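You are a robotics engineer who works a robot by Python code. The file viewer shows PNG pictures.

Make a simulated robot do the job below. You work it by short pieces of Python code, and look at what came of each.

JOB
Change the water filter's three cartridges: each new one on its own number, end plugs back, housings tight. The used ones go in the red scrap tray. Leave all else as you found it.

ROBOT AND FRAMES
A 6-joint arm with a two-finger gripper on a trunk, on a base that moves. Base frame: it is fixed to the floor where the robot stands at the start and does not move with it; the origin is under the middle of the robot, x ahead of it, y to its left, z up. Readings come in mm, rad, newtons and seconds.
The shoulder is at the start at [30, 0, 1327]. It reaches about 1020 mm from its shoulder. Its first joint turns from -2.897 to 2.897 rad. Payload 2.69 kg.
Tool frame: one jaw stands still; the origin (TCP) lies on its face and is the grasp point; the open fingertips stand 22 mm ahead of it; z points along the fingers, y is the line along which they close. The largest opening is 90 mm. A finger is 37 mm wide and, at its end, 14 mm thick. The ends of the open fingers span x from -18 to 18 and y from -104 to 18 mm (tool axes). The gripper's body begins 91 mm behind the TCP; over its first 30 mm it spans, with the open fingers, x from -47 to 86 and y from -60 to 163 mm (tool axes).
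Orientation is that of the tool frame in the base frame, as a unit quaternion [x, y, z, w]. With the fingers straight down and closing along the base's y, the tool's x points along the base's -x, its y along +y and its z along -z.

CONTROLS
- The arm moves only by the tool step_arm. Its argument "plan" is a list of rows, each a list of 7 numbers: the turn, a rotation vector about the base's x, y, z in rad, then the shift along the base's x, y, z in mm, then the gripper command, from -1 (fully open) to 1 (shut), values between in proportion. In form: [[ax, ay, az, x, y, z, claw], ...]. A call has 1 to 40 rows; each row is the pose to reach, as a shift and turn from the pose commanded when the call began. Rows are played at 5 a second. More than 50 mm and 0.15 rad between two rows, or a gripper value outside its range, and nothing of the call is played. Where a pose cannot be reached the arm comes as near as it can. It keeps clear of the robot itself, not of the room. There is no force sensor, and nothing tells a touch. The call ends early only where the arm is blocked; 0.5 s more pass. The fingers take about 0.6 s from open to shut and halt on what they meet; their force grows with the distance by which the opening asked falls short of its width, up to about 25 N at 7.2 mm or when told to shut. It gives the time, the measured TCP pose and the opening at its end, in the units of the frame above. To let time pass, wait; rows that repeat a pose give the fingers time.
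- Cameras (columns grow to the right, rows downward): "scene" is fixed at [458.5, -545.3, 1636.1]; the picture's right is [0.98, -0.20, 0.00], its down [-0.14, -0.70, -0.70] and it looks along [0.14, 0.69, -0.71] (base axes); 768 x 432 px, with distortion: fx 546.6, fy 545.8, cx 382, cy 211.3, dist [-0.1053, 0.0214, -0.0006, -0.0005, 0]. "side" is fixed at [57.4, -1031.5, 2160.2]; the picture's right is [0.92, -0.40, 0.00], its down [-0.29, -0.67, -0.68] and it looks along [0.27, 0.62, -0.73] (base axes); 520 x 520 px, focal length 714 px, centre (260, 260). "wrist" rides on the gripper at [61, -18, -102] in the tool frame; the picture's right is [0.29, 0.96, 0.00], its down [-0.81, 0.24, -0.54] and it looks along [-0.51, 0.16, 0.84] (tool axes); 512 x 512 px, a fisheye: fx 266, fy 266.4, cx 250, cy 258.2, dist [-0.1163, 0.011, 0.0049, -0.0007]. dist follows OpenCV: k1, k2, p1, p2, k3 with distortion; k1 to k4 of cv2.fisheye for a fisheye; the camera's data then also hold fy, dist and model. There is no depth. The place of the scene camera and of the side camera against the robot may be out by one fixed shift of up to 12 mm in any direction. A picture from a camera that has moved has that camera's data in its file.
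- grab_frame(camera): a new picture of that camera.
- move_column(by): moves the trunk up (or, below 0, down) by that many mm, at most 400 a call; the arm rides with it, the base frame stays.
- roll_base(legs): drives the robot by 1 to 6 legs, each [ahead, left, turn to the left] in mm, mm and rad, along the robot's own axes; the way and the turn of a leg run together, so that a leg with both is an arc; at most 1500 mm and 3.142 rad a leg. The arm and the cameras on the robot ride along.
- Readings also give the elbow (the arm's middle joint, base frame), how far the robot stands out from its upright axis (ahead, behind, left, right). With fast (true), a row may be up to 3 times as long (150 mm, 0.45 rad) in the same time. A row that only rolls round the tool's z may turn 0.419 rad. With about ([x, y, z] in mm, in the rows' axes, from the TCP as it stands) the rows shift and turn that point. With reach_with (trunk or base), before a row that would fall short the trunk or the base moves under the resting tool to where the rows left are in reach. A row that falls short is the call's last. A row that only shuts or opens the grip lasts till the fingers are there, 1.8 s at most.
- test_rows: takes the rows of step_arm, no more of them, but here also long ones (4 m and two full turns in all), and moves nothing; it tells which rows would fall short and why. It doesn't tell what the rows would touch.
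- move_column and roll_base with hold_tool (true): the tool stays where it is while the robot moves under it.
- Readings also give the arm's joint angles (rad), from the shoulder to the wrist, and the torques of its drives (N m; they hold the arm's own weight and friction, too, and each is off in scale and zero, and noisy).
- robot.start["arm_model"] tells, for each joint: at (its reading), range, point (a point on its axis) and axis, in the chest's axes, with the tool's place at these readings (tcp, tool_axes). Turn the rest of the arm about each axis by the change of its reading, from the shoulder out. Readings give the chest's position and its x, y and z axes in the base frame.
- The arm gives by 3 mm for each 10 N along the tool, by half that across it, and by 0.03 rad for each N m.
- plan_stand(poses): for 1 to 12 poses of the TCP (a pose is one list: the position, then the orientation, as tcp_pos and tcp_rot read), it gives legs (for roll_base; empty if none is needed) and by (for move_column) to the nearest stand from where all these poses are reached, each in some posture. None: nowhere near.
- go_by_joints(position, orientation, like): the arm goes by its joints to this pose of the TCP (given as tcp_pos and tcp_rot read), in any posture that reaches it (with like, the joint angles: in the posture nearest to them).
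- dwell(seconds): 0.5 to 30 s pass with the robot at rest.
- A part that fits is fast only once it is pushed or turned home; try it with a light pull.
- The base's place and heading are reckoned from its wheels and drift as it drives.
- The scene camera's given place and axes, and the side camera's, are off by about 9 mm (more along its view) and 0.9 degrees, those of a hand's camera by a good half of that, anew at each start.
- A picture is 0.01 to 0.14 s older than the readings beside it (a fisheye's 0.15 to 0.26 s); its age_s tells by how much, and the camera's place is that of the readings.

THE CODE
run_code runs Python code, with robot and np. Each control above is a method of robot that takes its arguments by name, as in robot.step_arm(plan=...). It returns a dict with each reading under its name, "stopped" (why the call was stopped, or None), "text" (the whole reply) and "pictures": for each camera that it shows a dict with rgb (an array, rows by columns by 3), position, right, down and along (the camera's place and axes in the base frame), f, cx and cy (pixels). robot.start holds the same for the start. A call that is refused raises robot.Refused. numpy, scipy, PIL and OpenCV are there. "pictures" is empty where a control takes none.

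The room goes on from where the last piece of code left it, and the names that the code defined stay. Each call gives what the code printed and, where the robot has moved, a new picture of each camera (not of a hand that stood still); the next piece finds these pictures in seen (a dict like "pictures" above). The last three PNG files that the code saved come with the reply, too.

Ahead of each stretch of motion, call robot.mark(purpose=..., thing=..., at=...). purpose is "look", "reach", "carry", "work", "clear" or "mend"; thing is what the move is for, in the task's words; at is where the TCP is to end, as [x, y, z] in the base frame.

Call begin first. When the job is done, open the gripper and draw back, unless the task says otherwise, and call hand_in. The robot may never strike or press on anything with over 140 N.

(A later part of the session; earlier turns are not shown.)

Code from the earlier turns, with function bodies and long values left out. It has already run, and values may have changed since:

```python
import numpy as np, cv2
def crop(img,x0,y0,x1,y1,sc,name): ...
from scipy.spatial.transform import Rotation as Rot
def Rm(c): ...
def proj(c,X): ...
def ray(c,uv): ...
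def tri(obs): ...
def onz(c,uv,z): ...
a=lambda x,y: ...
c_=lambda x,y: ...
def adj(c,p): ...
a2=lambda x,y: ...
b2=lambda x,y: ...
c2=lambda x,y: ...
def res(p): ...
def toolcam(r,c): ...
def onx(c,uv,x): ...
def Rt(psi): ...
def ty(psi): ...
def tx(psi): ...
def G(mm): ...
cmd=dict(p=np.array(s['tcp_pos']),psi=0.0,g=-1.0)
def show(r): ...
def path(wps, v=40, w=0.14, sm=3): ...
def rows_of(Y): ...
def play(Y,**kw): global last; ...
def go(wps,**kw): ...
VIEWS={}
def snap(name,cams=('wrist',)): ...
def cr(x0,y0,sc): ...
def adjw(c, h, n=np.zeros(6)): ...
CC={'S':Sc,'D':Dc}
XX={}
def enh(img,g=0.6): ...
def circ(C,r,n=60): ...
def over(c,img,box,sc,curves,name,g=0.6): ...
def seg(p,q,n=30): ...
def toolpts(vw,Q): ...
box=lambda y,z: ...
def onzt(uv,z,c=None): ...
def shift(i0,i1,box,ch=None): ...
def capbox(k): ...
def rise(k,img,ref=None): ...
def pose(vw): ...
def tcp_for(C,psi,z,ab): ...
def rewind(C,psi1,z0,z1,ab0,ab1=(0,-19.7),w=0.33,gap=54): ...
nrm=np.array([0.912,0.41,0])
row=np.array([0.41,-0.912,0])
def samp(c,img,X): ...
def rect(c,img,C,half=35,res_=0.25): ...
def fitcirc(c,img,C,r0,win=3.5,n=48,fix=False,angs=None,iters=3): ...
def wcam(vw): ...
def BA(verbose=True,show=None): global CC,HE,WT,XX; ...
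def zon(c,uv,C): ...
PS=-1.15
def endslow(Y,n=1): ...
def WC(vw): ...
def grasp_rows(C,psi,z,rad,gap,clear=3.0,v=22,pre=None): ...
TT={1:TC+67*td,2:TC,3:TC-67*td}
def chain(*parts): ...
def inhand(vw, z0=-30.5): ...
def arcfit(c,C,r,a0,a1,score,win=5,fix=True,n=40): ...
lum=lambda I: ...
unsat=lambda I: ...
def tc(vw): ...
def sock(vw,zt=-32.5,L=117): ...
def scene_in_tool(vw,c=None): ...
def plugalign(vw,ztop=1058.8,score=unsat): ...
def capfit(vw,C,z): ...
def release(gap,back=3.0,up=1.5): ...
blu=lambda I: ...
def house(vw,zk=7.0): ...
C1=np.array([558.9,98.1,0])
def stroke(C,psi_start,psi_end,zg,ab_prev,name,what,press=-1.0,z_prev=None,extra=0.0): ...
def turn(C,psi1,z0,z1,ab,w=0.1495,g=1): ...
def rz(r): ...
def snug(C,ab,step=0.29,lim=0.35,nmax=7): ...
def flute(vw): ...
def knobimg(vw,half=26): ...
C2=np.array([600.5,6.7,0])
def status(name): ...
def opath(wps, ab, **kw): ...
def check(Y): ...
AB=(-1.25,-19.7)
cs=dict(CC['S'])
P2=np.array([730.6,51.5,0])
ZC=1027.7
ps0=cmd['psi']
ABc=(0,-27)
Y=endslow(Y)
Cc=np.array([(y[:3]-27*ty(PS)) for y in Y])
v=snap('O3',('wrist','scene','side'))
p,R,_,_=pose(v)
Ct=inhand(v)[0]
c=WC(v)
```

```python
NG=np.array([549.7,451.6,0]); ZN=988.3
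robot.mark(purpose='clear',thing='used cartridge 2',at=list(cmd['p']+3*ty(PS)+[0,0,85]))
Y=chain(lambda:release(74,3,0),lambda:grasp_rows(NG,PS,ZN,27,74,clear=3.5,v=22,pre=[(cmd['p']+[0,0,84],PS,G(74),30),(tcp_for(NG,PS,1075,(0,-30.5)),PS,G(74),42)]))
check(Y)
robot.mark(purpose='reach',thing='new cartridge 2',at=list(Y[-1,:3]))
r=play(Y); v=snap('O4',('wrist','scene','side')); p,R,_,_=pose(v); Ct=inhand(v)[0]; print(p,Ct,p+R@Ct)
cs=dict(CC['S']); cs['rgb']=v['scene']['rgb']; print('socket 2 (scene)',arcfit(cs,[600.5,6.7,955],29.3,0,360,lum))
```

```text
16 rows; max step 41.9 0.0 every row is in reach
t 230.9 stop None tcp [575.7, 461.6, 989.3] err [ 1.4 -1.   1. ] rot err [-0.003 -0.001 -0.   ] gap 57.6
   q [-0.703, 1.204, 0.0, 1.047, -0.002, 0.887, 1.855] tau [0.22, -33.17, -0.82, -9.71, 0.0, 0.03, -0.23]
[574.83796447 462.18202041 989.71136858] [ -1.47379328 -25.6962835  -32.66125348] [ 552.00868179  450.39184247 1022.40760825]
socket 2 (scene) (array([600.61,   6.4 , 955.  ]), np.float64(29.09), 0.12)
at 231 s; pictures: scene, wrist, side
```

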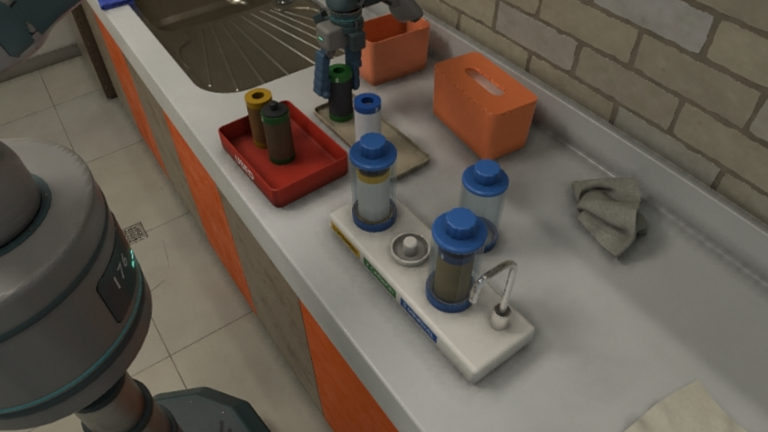

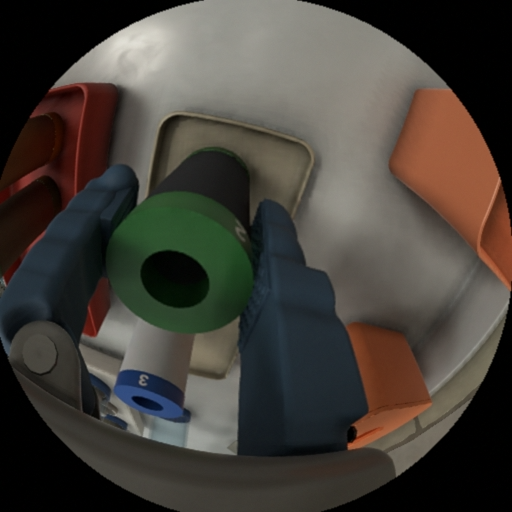

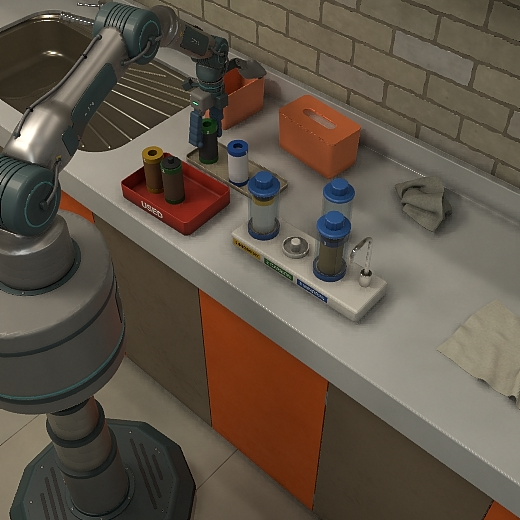

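```python
ABn=(-1.9,-27.7); C2=np.array([600.5,6.5,0])
cur=(cmd['p']+ABn[0]*tx(PS)+ABn[1]*ty(PS))
Y=opath([(cur,1010,PS,1,18),(cur,1125,PS,1,36),(np.array([578,205]),1228,PS,1,44),(C2,1230,PS,1,42),(C2,1090,PS,1,32),(C2,1064,PS,1,12)],ABn); Y=endslow(Y); check(Y)
print([(round(y[0]-25),round(y[1]-11),round(y[2]-85)) for y in Y])
robot.mark(purpose='carry',thing='new cartridge 2',at=list(tcp_for(C2,PS,1027,ABn)))
r=play(Y); v=snap('O5',('wrist','scene','side')); Ct=inhand(v)[0]; print(pose(v)[0],Ct)
def sock(vw,zt=-32.5,L=117,score=unsat):
    c=tc(vw); p,R,_,_=pose(vw)
    b_=arcfit(c,[-1,-26.5,zt+L],27.2,-40,75,score); r_=arcfit(c,[-1,-27,p[2]-955],29.3,-25,90,lum)
    print('bottom',b_,'ring',r_,'-> base: bottom',(p+R@b_[0]).round(1),'ring',(p+R@r_[0]).round(1))
    over(c,c['rgb'],(150,110,290,230),8,[circ(b_[0],27.2),circ(r_[0],29.3)],'a.png')
    return (R@(r_[0]-b_[0]))[:2].round(2),b_,r_
print(sock(v,Ct[2])[0])
crop(enh(v['scene']['rgb']),380,170,445,280,10,'b.png')
```

```text
25 rows; max step 43.5 0.0 every row is in reach
[(549, 452, 909), (549, 452, 926), (549, 452, 954), (549, 452, 988), (550, 444, 1021), (553, 424, 1046), (556, 390, 1066), (561, 350, 1083), (566, 310, 1100), (570, 270, 1116), (575, 230, 1131), (579, 189, 1140), (584, 148, 1144), (589, 107, 1144), (594, 66, 1144), (597, 33, 1138), (599, 14, 1121), (600, 9, 1094), (600, 9, 1062), (600, 9, 1032), (600, 9, 1008), (600, 9, 991), (600, 9, 983), (600, 9, 979), (600, 9, 979)]
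t 236.7 stop None tcp [624.3, 18.5, 1062.7] err [-0.7 -1.  -1.3] rot err [-0.003 -0.001 -0.   ] gap 57.6
   q [-0.03, 0.826, 0.0, 1.639, 0.0, 0.674, 1.182] tau [-0.14, -26.95, -0.56, -7.15, -0.18, -0.09, -0.05]
[ 624.18812126   18.29439838 1064.15562612] [ -1.52910114 -25.63558172 -32.68776217]
bottom (array([ -2.06, -27.86,  84.31]), np.float64(27.2), 0.14) ring (array([  0.27, -25.68, 109.16]), np.float64(29.3), 0.07) -> base: bottom [599.5   5.  979.9] ring [600.6   8.  955. ]
[1.03 3.  ]
at 237 s; pictures: scene, wrist, side, a.png, b.png
```

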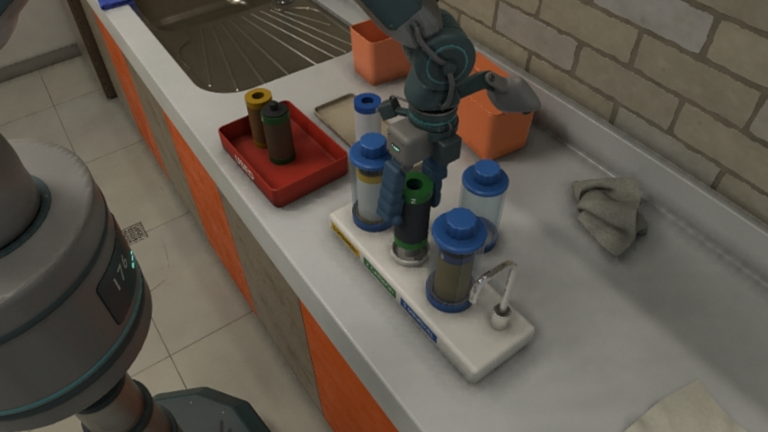

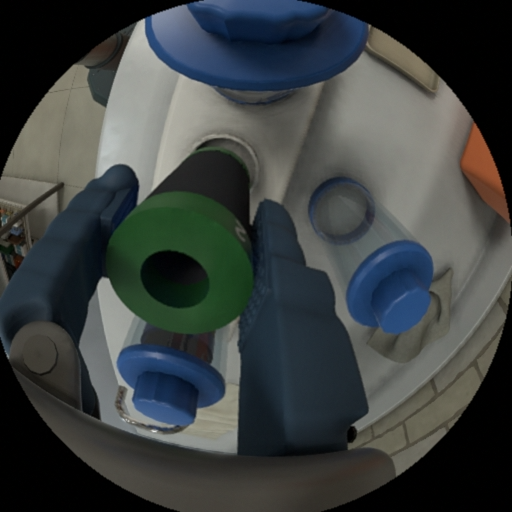

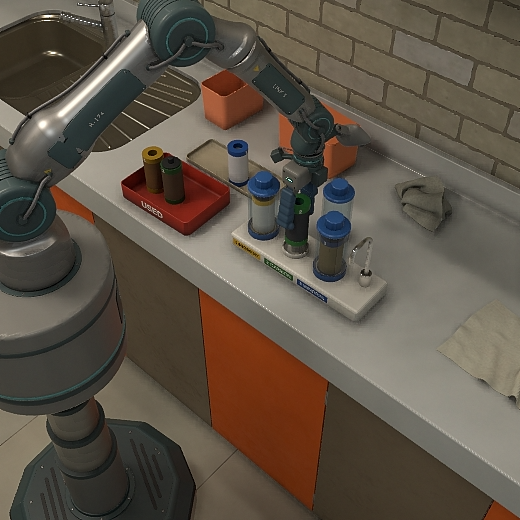

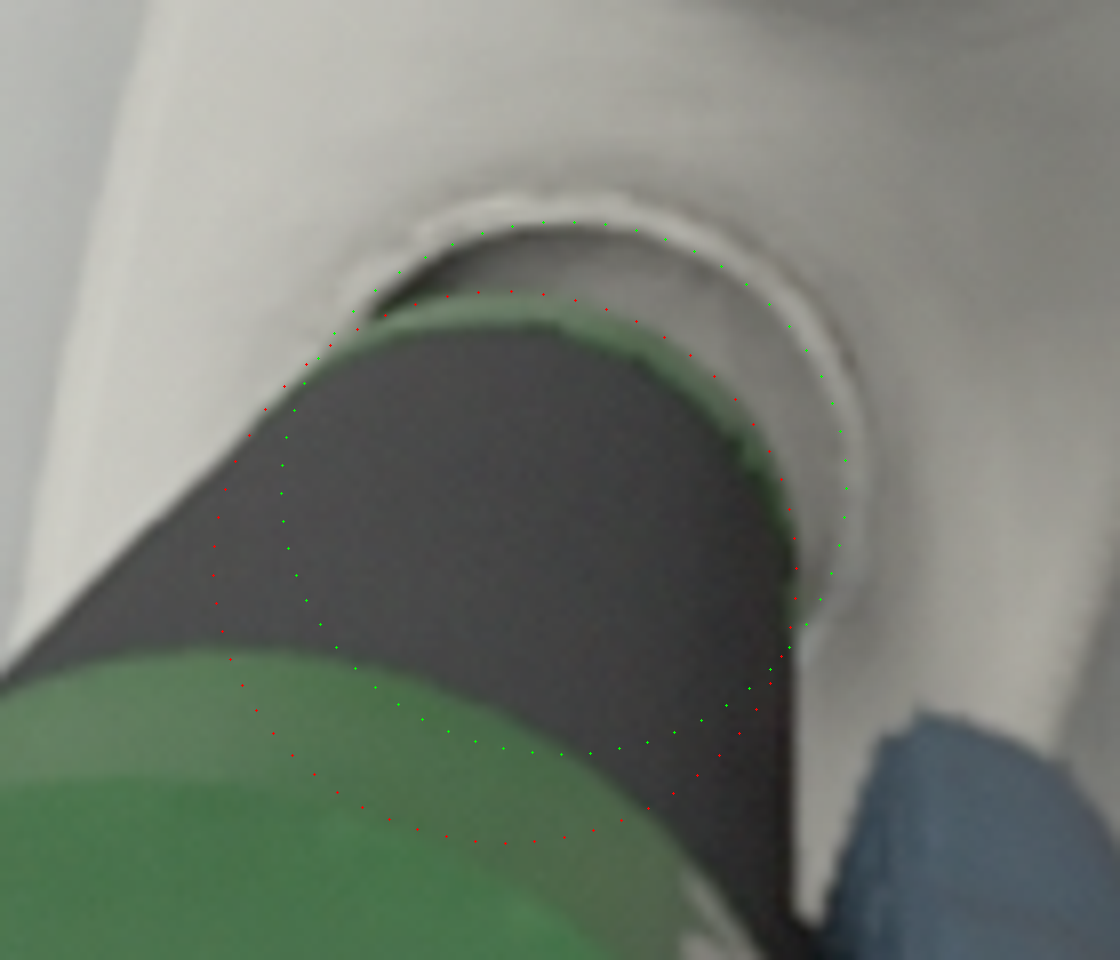

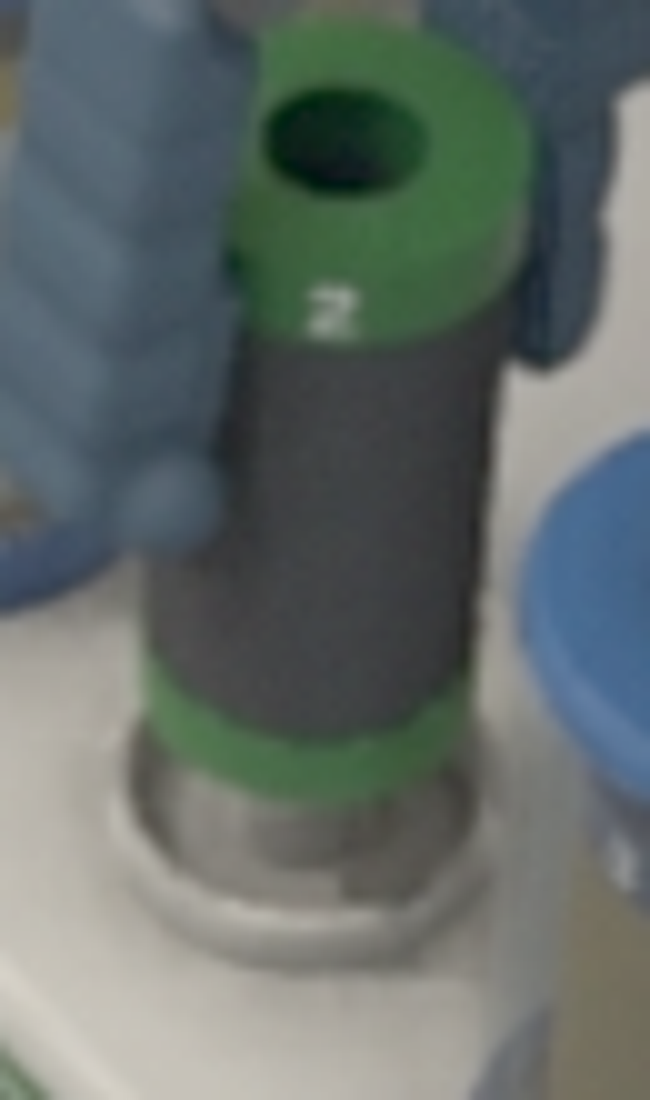

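```python
def seat(d,name):
    p0=cmd['p']+[d[0],d[1],0]
    r=play(np.array([np.r_[p0[:2],z,PS,1] for z in(1060,1056,1051,1046)]))
    v=snap(name+'a',('wrist','scene')); Ct=inhand(v)[0]; print(pose(v)[0],Ct)
    assert pose(v)[0][2]<1048.3 and Ct[2]>-34.2
    r=play(np.array([np.r_[p0[:2],z,PS,1] for z in(1040,1034,1029.5,1027,1025.5)]))
    v=snap(name+'b',('wrist','scene')); Ct=inhand(v)[0]; print(pose(v)[0],Ct,'top at',pose(v)[0][2]-Ct[2]); return v
v=seat((0.3,2.6),'O6')
crop(enh(v['scene']['rgb']),380,170,445,280,10,'b.png')
cs=dict(CC['S']); cs['rgb']=VIEWS['O5']['scene']['rgb']; print(fitcirc(cs,cs['rgb'],[412.6,334.8,1022],24.5,win=3))
```

```text
t 237.9 stop None tcp [625.0, 20.6, 1047.3] err [-0.3 -1.5  1.3] rot err [-0.003 -0.001 -0.   ] gap 57.2
   q [-0.035, 0.859, 0.0, 1.634, 0.0, 0.646, 1.187] tau [0.95, -27.96, -1.05, -7.17, -0.03, -0.08, -0.14]
[ 625.01214168   20.72467389 1047.30436159] [ -1.31131126 -25.56988581 -32.96340558]
t 239.2 stop None tcp [625.3, 21.0, 1027.6] err [-0.  -1.1  2.1] rot err [-0.002  0.001 -0.   ] gap 57.2
   q [-0.037, 0.897, 0.0, 1.621, -0.003, 0.62, 1.189] tau [-0.21, -26.79, -0.94, -7.39, 0.07, -0.3, -0.06]
[ 625.54974171   20.90163239 1027.43997478] [ -1.18560158 -25.43587157 -33.20154051] top at 1060.6415152865209
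(array([ 410.92670002,  336.54731102, 1022.        ]), np.float64(26.441545038091803), np.float64(0.2466158696895029), 48)
at 239 s; pictures: scene, wrist, side, b.png
```

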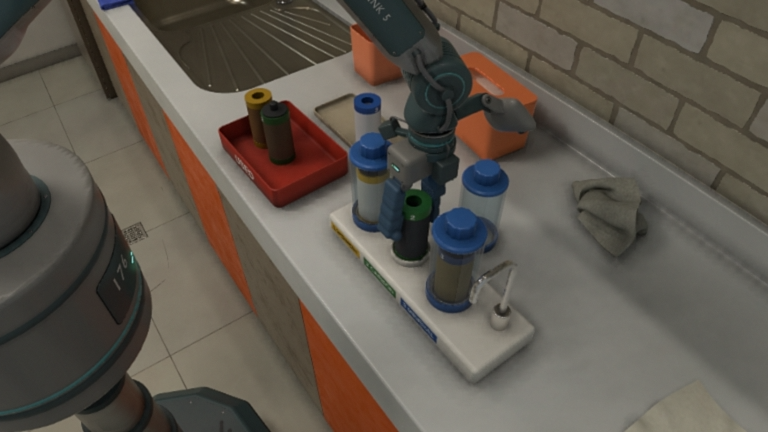

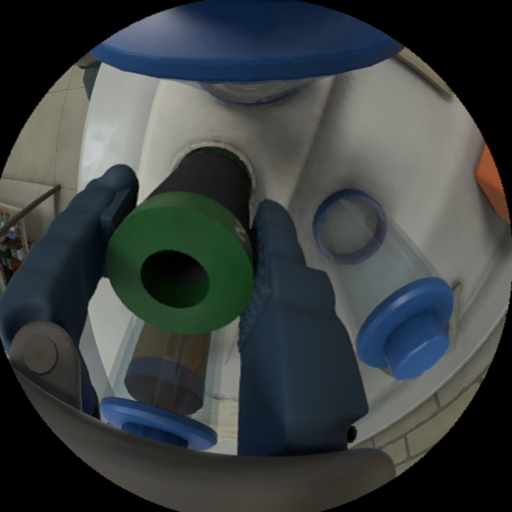

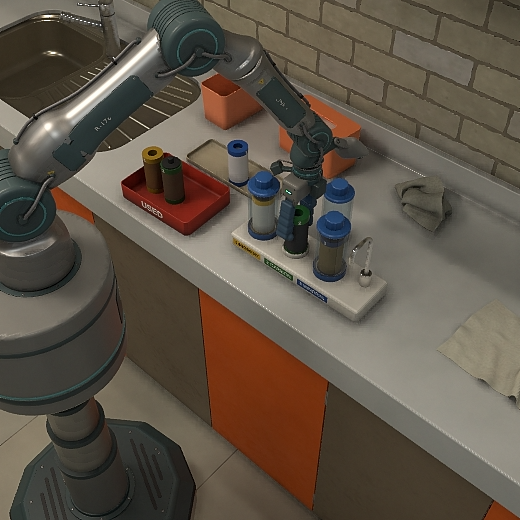

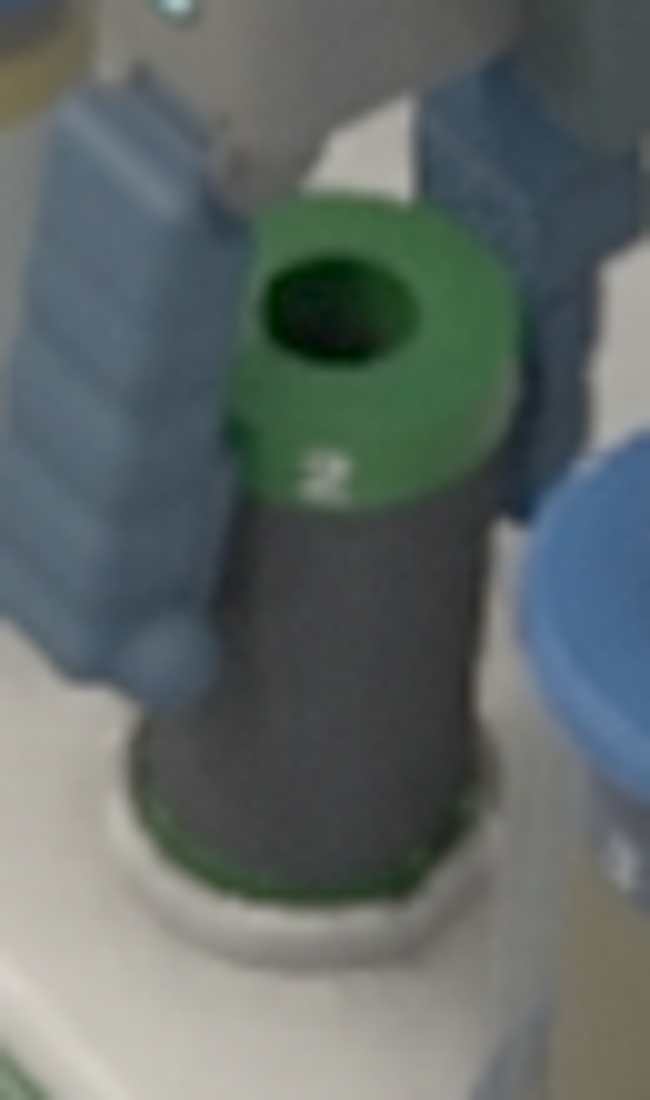

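```python
PL=np.array([412.3,335.8,0])
robot.mark(purpose='clear',thing='new cartridge 2',at=list(cmd['p']+3*ty(PS)+[0,0,120]))
Y=chain(lambda:release(74,3,0),lambda:endslow(path([(cmd['p']+[0,0,122],PS,G(74),30),(tcp_for(C1-30*nrm,PS,1152,(0,-11)),PS,G(55),42),(tcp_for(PL,PS,1098,(0,-11)),PS,G(28),44),(tcp_for(PL,PS,1068,(0,-11)),PS,G(28),16)],sm=2)))
check(Y); print(Y[:,:3].round(0).tolist())
robot.mark(purpose='reach',thing='end plug 2',at=list(tcp_for(PL,PS,1046,(0,-7))))
r=play(Y); v=snap('P1',('wrist','scene','side'))
def findplug(vw):
    c=tc(vw); p,R,_,_=pose(vw); zt=p[2]-1022.5
    o=fitcirc(c,c['rgb'],[0,-11,zt],24.4,win=2.5,angs=np.radians(np.r_[np.linspace(-70,60,30),np.linspace(170,230,12)]))
    k=fitcirc(c,c['rgb'],[o[0][0],o[0][1],zt-14.5],7,win=2)
    print('disc',o,'knob',k,p+R@o[0]); over(c,c['rgb'],(170,140,300,270),8,[circ(o[0],o[1]),circ(k[0],k[1],24)],'a.png',.45); return o[0],k[0],p,R
findplug(v); findplug(VIEWS['L1']); findplug(v)
```

```text
19 rows; max step 43.9 0.0 every row is in reach
[[625.0, 22.0, 1026.0], [628.0, 23.0, 1028.0], [628.0, 23.0, 1042.0], [628.0, 23.0, 1072.0], [628.0, 23.0, 1102.0], [628.0, 23.0, 1132.0], [613.0, 35.0, 1149.0], [581.0, 60.0, 1151.0], [550.0, 88.0, 1150.0], [527.0, 122.0, 1145.0], [508.0, 161.0, 1137.0], [489.0, 200.0, 1128.0], [471.0, 238.0, 1120.0], [452.0, 277.0, 1112.0], [434.0, 316.0, 1103.0], [423.0, 338.0, 1091.0], [422.0, 340.0, 1076.0], [422.0, 340.0, 1068.0], [422.0, 340.0, 1068.0]]
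t 244.3 stop None tcp [423.8, 341.3, 1068.4] err [1.5 1.  0.4] rot err [-0.003 -0.001 -0.   ] gap 27.8
   q [-0.714, 0.702, 0.0, 1.908, 0.0, 0.531, 1.864] tau [0.09, -24.27, -0.89, -5.8, -0.05, -0.18, -0.19]
disc (array([ -1.73038616, -11.66610708,  45.99865613]), np.float64(24.37887074272984), np.float64(0.13391469128434963), 42) knob (array([ -1.78930962, -12.28257699,  31.49865613]), np.float64(7.3424968015596725), np.float64(0.19696219466008014), 48) [ 413.86369913  334.07115023 1022.51381913]
disc (array([  0.39613346, -10.7441984 ,  47.01613435]), np.float64(24.409362626855962), np.float64(0.18155417517591133), 42) knob (array([ -0.21631372, -11.6659603 ,  32.51613435]), np.float64(7.264466629401932), np.float64(0.09874908287260631), 48) [ 382.32451762  395.35528374 1022.53858775]
disc (array([ -1.73038616, -11.66610708,  45.99865613]), np.float64(24.37887074272984), np.float64(0.13391469128434963), 42) knob (array([ -1.78930962, -12.28257699,  31.49865613]), np.float64(7.3424968015596725), np.float64(0.19696219466008014), 48) [ 413.86369913  334.07115023 1022.51381913]
at 244 s; pictures: scene, wrist, side, a.png
```

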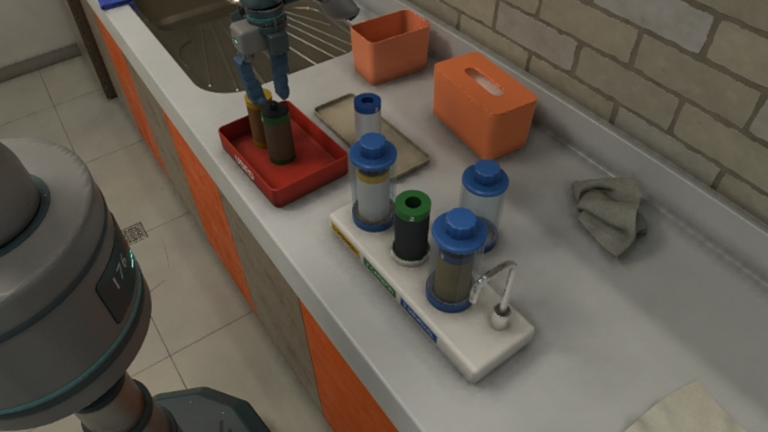

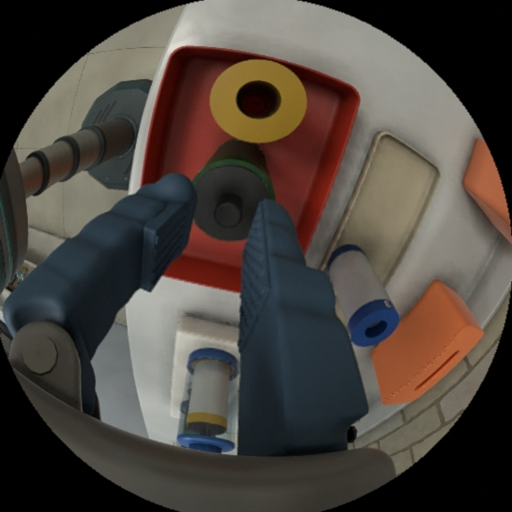

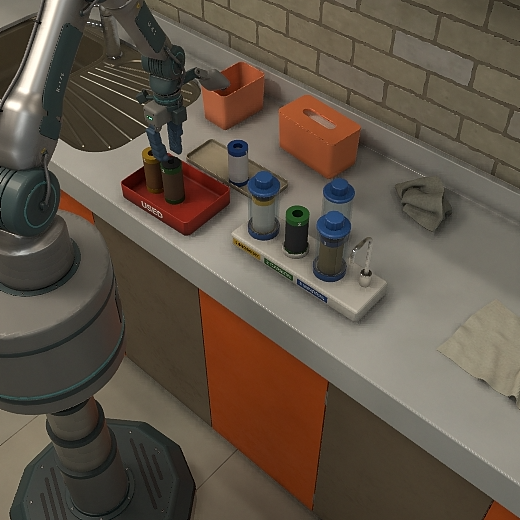

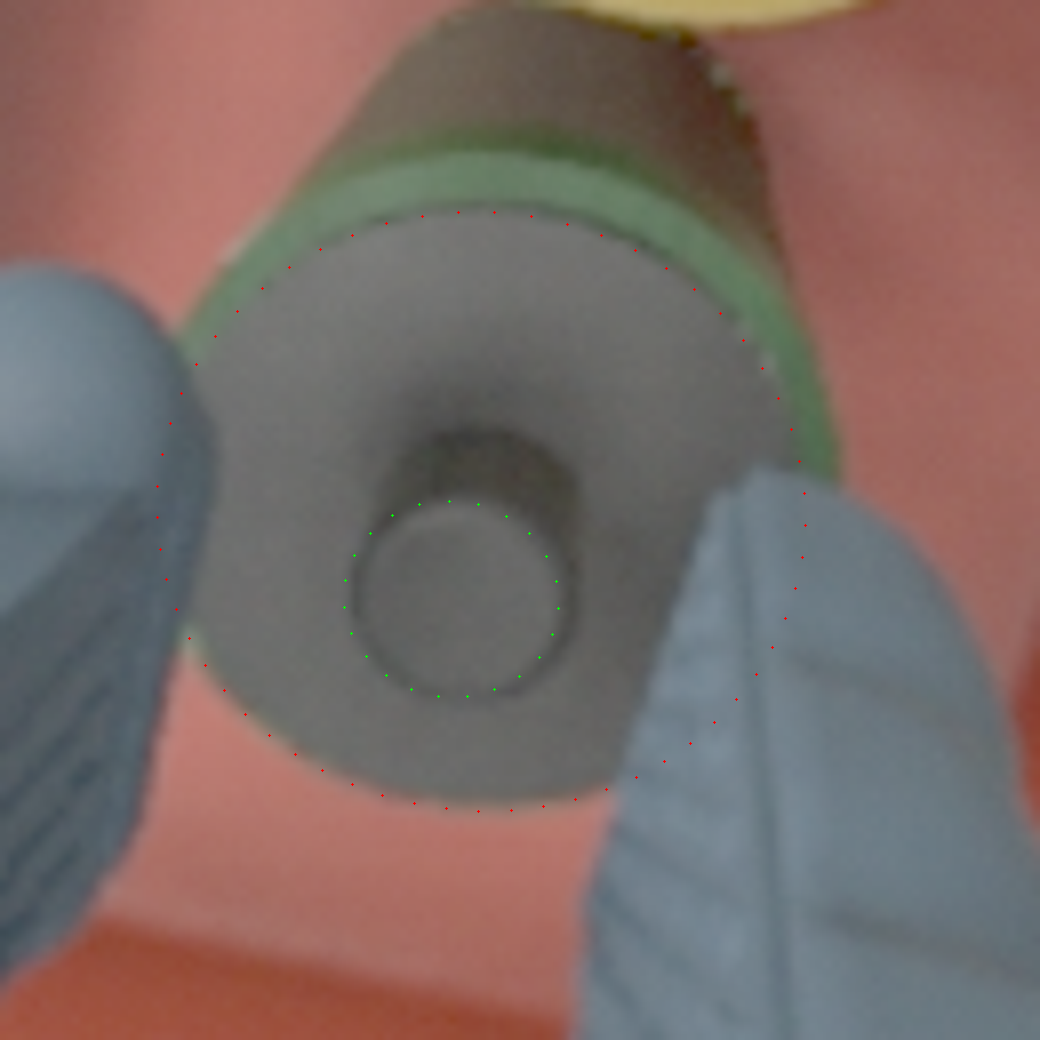

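```python
def takeplug(d,name):
    e=cmd['p']+(d[0]-0.8)*tx(PS)+(d[1]+7.1)*ty(PS); e[2]=1045.2
    Y=np.array([np.r_[e+2.5*ty(PS)+[0,0,15],PS,G(27)],np.r_[e+1.8*ty(PS)+[0,0,6],PS,G(25)],np.r_[e+0.6*ty(PS)+[0,0,1.5],PS,G(23)],np.r_[e,PS,G(20)],np.r_[e,PS,1]])
    r=play(Y); v=snap(name,('wrist','scene')); assert 12<r['finger_gap']<16; return v
v=takeplug((-1.7,-11.7),'P2')
ABp=(-0.5,-7.3); cur=cmd['p']+ABp[0]*tx(PS)+ABp[1]*ty(PS)
robot.mark(purpose='carry',thing='end plug 2',at=list(tcp_for(C2,PS,1085,ABp)))
Y=opath([(cur,1056,PS,1,7),(cur,1095,PS,1,22),(np.array([505,185]),1168,PS,1,42),(C2,1170,PS,1,42),(C2,1118,PS,1,18)],ABp); Y=endslow(Y); check(Y)
print(Y[:,:3].round(0).tolist())
r=play(Y); v=snap('P3',('wrist','scene','side'))
def plugalign(vw):
    c=tc(vw); p,R,_,_=pose(vw)
    d1=arcfit(c,[0,-7,24.5],24.5,-15,50,lambda I:I.max(-1),win=3)
    t=arcfit(c,[0,-7,p[2]-1058.8+14],27.2,-45,45,lambda I:I.min(-1),win=5); t2=arcfit(c,[0,-7,p[2]-1058.8],27.2,70,100,lambda I:I.min(-1),win=5)
    over(c,c['rgb'],(190,130,300,280),8,[circ([d1[0][0],d1[0][1],23.3],24.5),circ([t[0][0],t[0][1],p[2]-1058.8],27),circ([t[0][0],t[0][1],p[2]-1058.8+14],27)],'a.png',.5)
    print('disc',d1,'cartridge',t,t2,p+R@t[0],'-> shift',(R@(t[0]-d1[0]))[:2].round(2)); return (R@(t[0]-d1[0]))[:2]
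plugalign(VIEWS['L4']); d=plugalign(v)
cs=dict(CC['S']); cs['rgb']=v['scene']['rgb']; print('bore (scene)',fitcirc(cs,cs['rgb'],[600.5,6.7,1058.3],12.3))
crop(enh(v['scene']['rgb']),375,130,450,230,11,'b.png')
```

```text
t 245.7 stop None tcp [419.4, 336.1, 1048.2] err [ 0.2 -0.   3. ] rot err [-0.002  0.004  0.001] gap 12.3
   q [-0.71, 0.737, 0.0, 1.918, 0.002, 0.489, 1.859] tau [1.2, -18.09, -1.0, -5.13, -0.23, -0.42, -0.15]
19 rows; max step 40.7 0.0 every row is in reach
[[419.0, 336.0, 1047.0], [419.0, 336.0, 1054.0], [419.0, 336.0, 1068.0], [423.0, 330.0, 1085.0], [434.0, 313.0, 1103.0], [451.0, 286.0, 1120.0], [471.0, 254.0, 1136.0], [490.0, 222.0, 1151.0], [510.0, 189.0, 1162.0], [530.0, 154.0, 1168.0], [549.0, 118.0, 1169.0], [568.0, 83.0, 1169.0], [587.0, 47.0, 1170.0], [600.0, 22.0, 1164.0], [607.0, 10.0, 1153.0], [607.0, 10.0, 1135.0], [607.0, 10.0, 1124.0], [607.0, 10.0, 1118.0], [607.0, 10.0, 1118.0]]
t 250.1 stop None tcp [608.3, 9.5, 1117.5] err [ 1.3 -0.4 -0.5] rot err [ 0.  0. -0.] gap 0.0
   q [-0.016, 0.703, 0.0, 1.705, 0.002, 0.73, 1.164] tau [0.22, -25.87, -1.26, -7.89, -0.07, -0.05, -0.07]
disc (array([-1.32, -7.83, 24.5 ]), np.float64(24.5), 0.1) cartridge (array([ 1.1 , -6.4 , 74.81]), np.float64(27.2), 0.08) (array([ 2.49, -7.  , 60.81]), np.float64(27.2), 0.1) [ 558.63973217   98.94586652 1044.80076812] -> shift [0.38 2.71]
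disc (array([-2.34, -8.24, 24.5 ]), np.float64(24.5), 0.71) cartridge (array([-3.31, -6.29, 73.36]), np.float64(27.2), 0.42) (array([ 2.56, -6.2 , 59.36]), np.float64(27.2), 0.16) [ 603.2299249     4.21711531 1044.78885589] -> shift [ 2.17 -0.01]
bore (scene) (array([ 601.8613898 ,    6.30334255, 1058.3       ]), np.float64(11.994239835647495), np.float64(0.10749092997662935), 48)
at 250 s; pictures: scene, wrist, side, a.png, b.png
```

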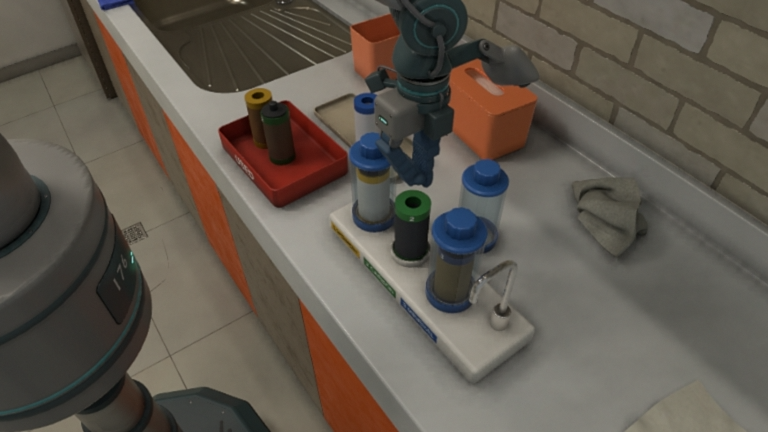

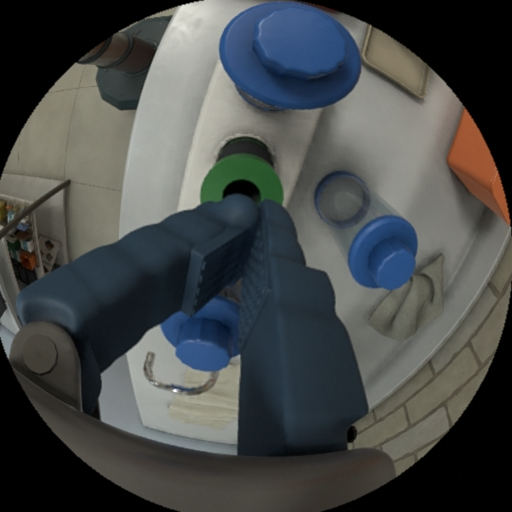

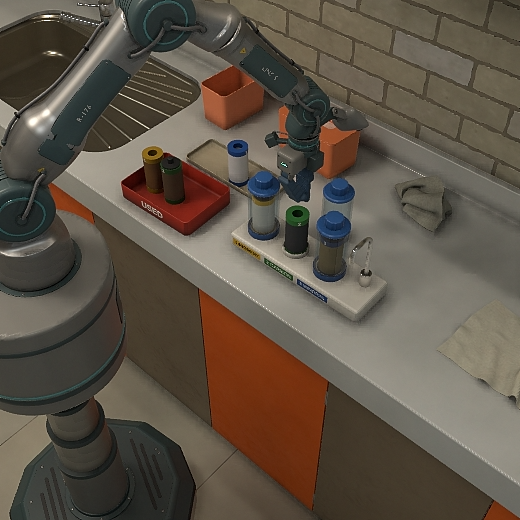

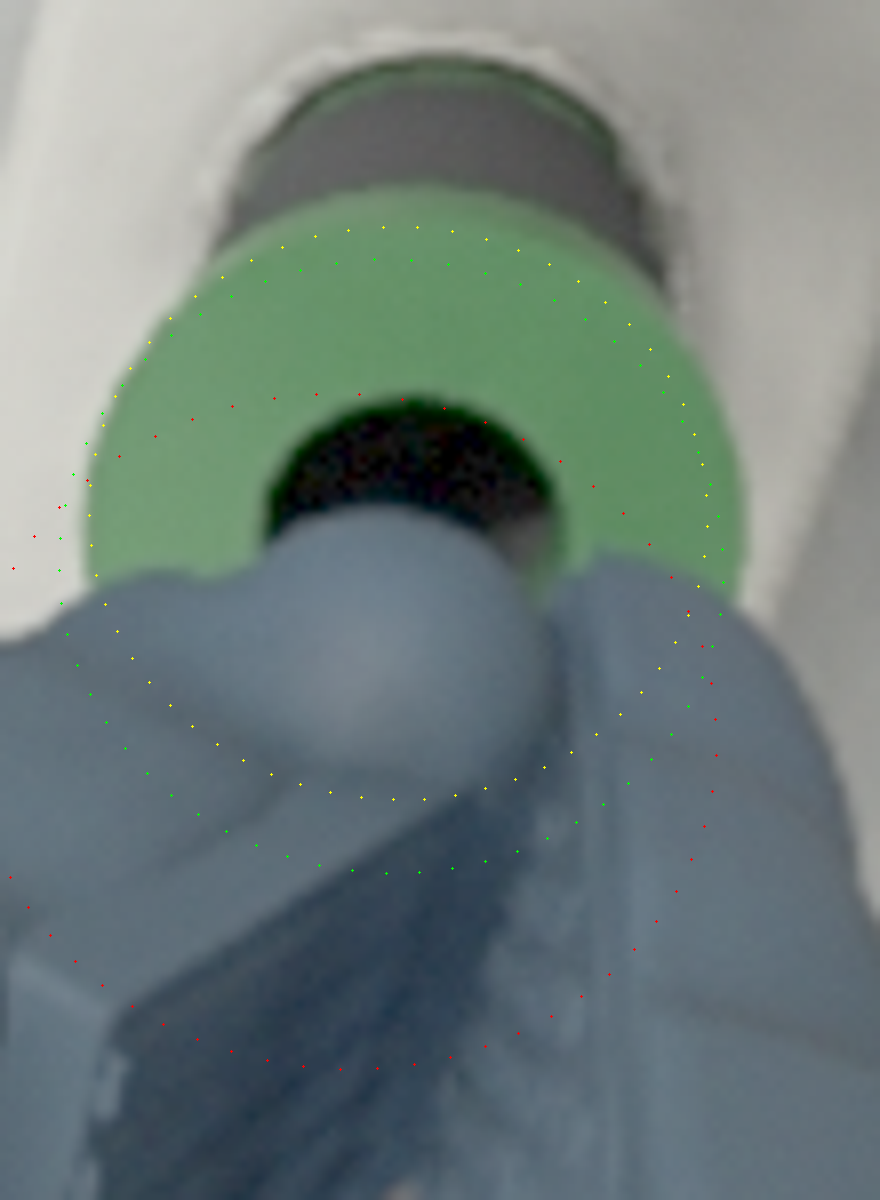

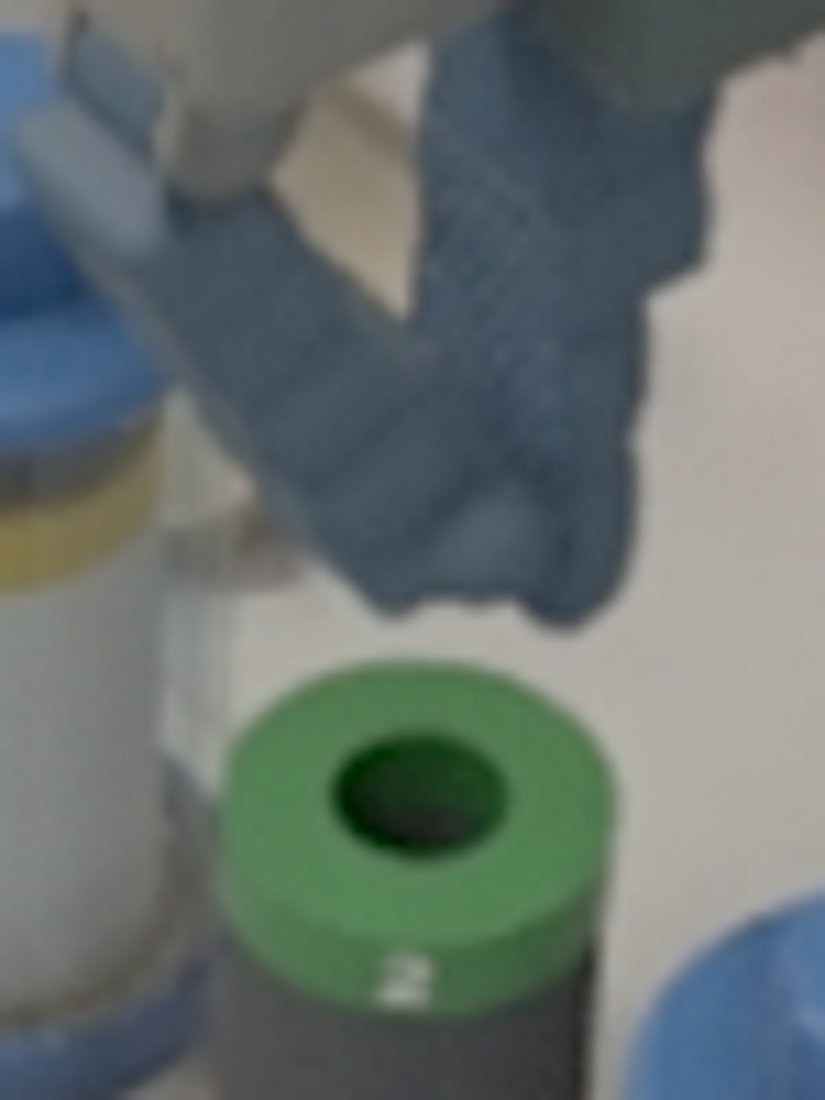

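```python
im=np.concatenate([enh(VIEWS[n]['wrist']['rgb'],.45)[165:285,170:290] for n in('L3','P2')],1); crop(im,0,0,240,120,6.5,'a.png')
crop(enh(VIEWS['P2']['scene']['rgb'],.5),240,60,310,140,14,'b.png')
crop(enh(v['scene']['rgb'],.5),235,75,315,175,12,'c.png')
print(pose(VIEWS['P2'])[2:])
```

```text
(array([ 419.4,  336.1, 1048.2]), array([ 417.85399069,  336.70764573, 1049.31934568]))
at 250 s; pictures: a.png, b.png, c.png
```

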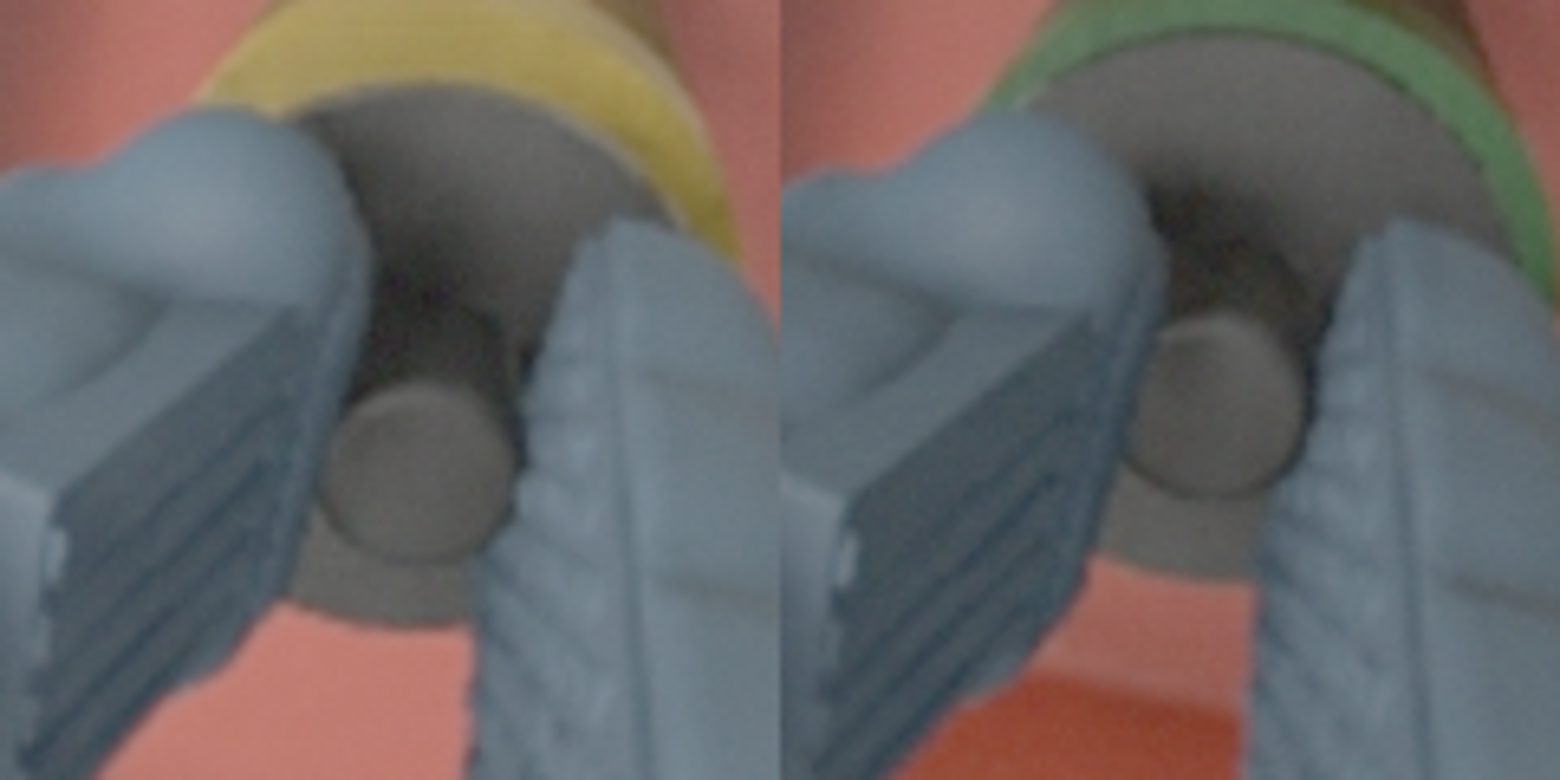

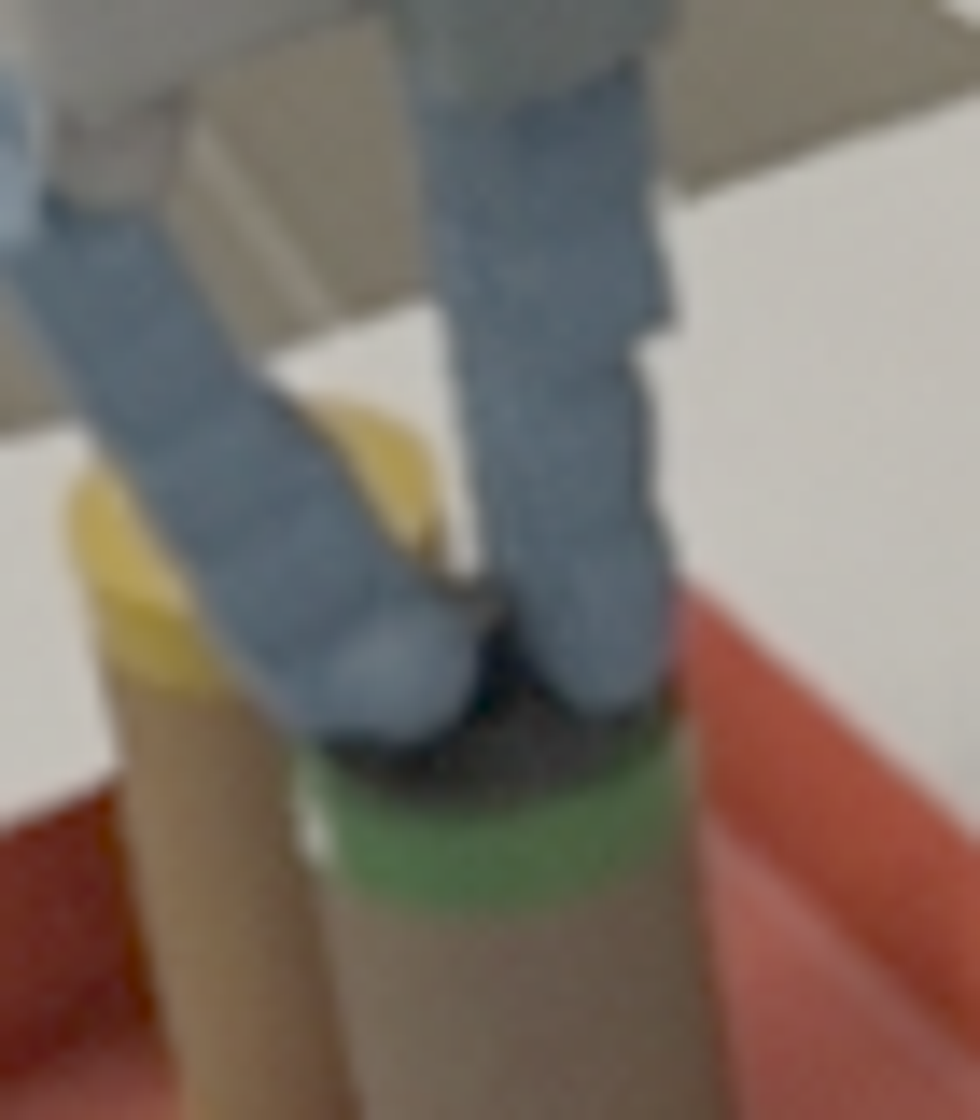

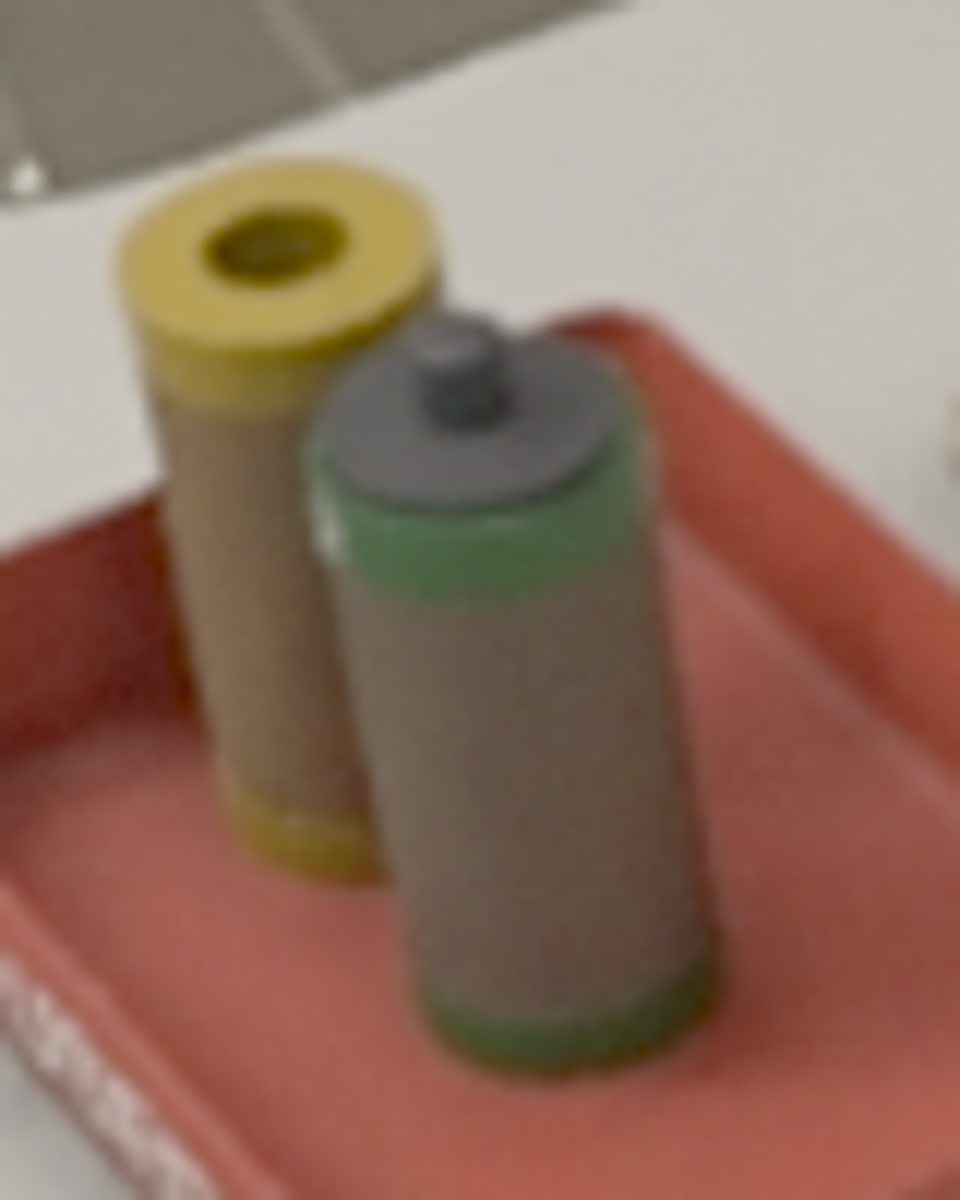

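```python
cmd['tilt']=0.0
def RT(psi,t): return Rt(psi)@Rot.from_rotvec([-t,0,0]).as_matrix()
def playt(Y,T):
    global last
    Y=np.array(Y); T=np.broadcast_to(T,len(Y)); R0_=RT(cmd['psi'],cmd['tilt'])
    rows=[[*map(float,Rot.from_matrix(RT(y[3],t)@R0_.T).as_rotvec()),*map(float,y[:3]-cmd['p']),float(np.clip(y[4],-1,1))] for y,t in zip(Y,T)]
    r=robot.step_arm(plan=rows); last=r
    cmd.update(p=Y[-1,:3].copy(),psi=float(Y[-1,3]),g=float(Y[-1,4]),tilt=float(T[-1]))
    e=Rot.from_matrix(Rot.from_quat(r['tcp_rot']).as_matrix()@RT(cmd['psi'],cmd['tilt']).T).as_rotvec()
    print('t',r['time'],'stop',r['stopped'],'tcp',r['tcp_pos'],'err',(np.array(r['tcp_pos'])-cmd['p']).round(1),'rot err',e.round(3),'gap',r['finger_gap'],'tau',r['joint torques'])
    return r
def ramp(n,t0,t1,a=0.15,b=0.8):
    u=np.clip((np.arange(1,n+1)/n-a)/(b-a),0,1); return t0+(t1-t0)*u*u*(3-2*u)
TH=np.radians(12)
def plug_tcp(C,zdisc,clear=0.0,up=0.0):
    E=np.r_[C[:2],zdisc+14.5]+(7.5+clear)*ty(PS)+[0,0,up]; return E-RT(PS,TH)@np.array([0,0,8.7])
PL=np.array([412.5,334.6,0])
Y=endslow(path([(cmd['p']+[0,0,34],PS,G(10),25),(tcp_for(C1-30*nrm,PS,1152,(0,-11)),PS,G(20),42),(plug_tcp(PL,1022.5,3,52),PS,G(25),44),(plug_tcp(PL,1022.5,3,22),PS,G(25),16)],sm=2))
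print(Y[:,:3].round(0).tolist())
robot.mark(purpose='mend',thing='end plug 2',at=list(plug_tcp(PL,1022.5)))
r=playt(Y,ramp(len(Y),0,TH)); v=snap('P4',('wrist','scene','side'))
def cmdcam(vw):
    # wrist camera placed by the commanded position and the measured orientation
    p,R,_,_=pose(vw); c=WC(vw); c['position']=c['position']-p+vw['cmd']['p']; return c
def findplug(vw,C,zd=1022.5):
    c=cmdcam(vw); a0=np.arctan2(*tx(PS)[1::-1])
    o=fitcirc(c,c['rgb'],[C[0],C[1],zd],24.4,win=3,angs=a0+np.radians(np.r_[np.linspace(-60,60,30),np.linspace(140,195,12)]))
    k=fitcirc(c,c['rgb'],[o[0][0],o[0][1],zd+14.5],7.3,win=2)
    print('disc',o,'knob',k); over(c,c['rgb'],(140,120,300,280),7,[circ(o[0],o[1]),circ(k[0],k[1],24)],'a.png',.45); return o[0],k[0]
o,k=findplug(v,PL); print(pose(v)[0]-cmd['p'])
crop(enh(v['scene']['rgb'],.5),230,50,320,150,11,'b.png')
```

```text
[[607.0, 10.0, 1130.0], [600.0, 18.0, 1147.0], [581.0, 41.0, 1152.0], [557.0, 72.0, 1152.0], [535.0, 105.0, 1148.0], [517.0, 140.0, 1141.0], [500.0, 176.0, 1133.0], [482.0, 212.0, 1125.0], [464.0, 249.0, 1117.0], [447.0, 285.0, 1109.0], [429.0, 320.0, 1101.0], [420.0, 338.0, 1090.0], [420.0, 338.0, 1075.0], [420.0, 338.0, 1068.0], [420.0, 338.0, 1068.0]]
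t 253.9 stop None tcp [422.1, 337.6, 1067.9] err [ 1.7 -0.6  0.4] rot err [-0.001  0.001 -0.005] gap 25.2 tau [0.38, -21.51, -1.69, -5.5, -0.06, -0.34, -0.24]
disc (array([ 410.17571567,  334.33178745, 1022.5       ]), np.float64(24.50097501896623), np.float64(0.5865677100234414), 42) knob (array([ 410.35694403,  333.64504198, 1037.        ]), np.float64(7.341766059875538), np.float64(0.19215399239767628), 48)
[ 0.81439435 -0.22711403  1.03822422]
at 254 s; pictures: scene, wrist, side, a.png, b.png
```

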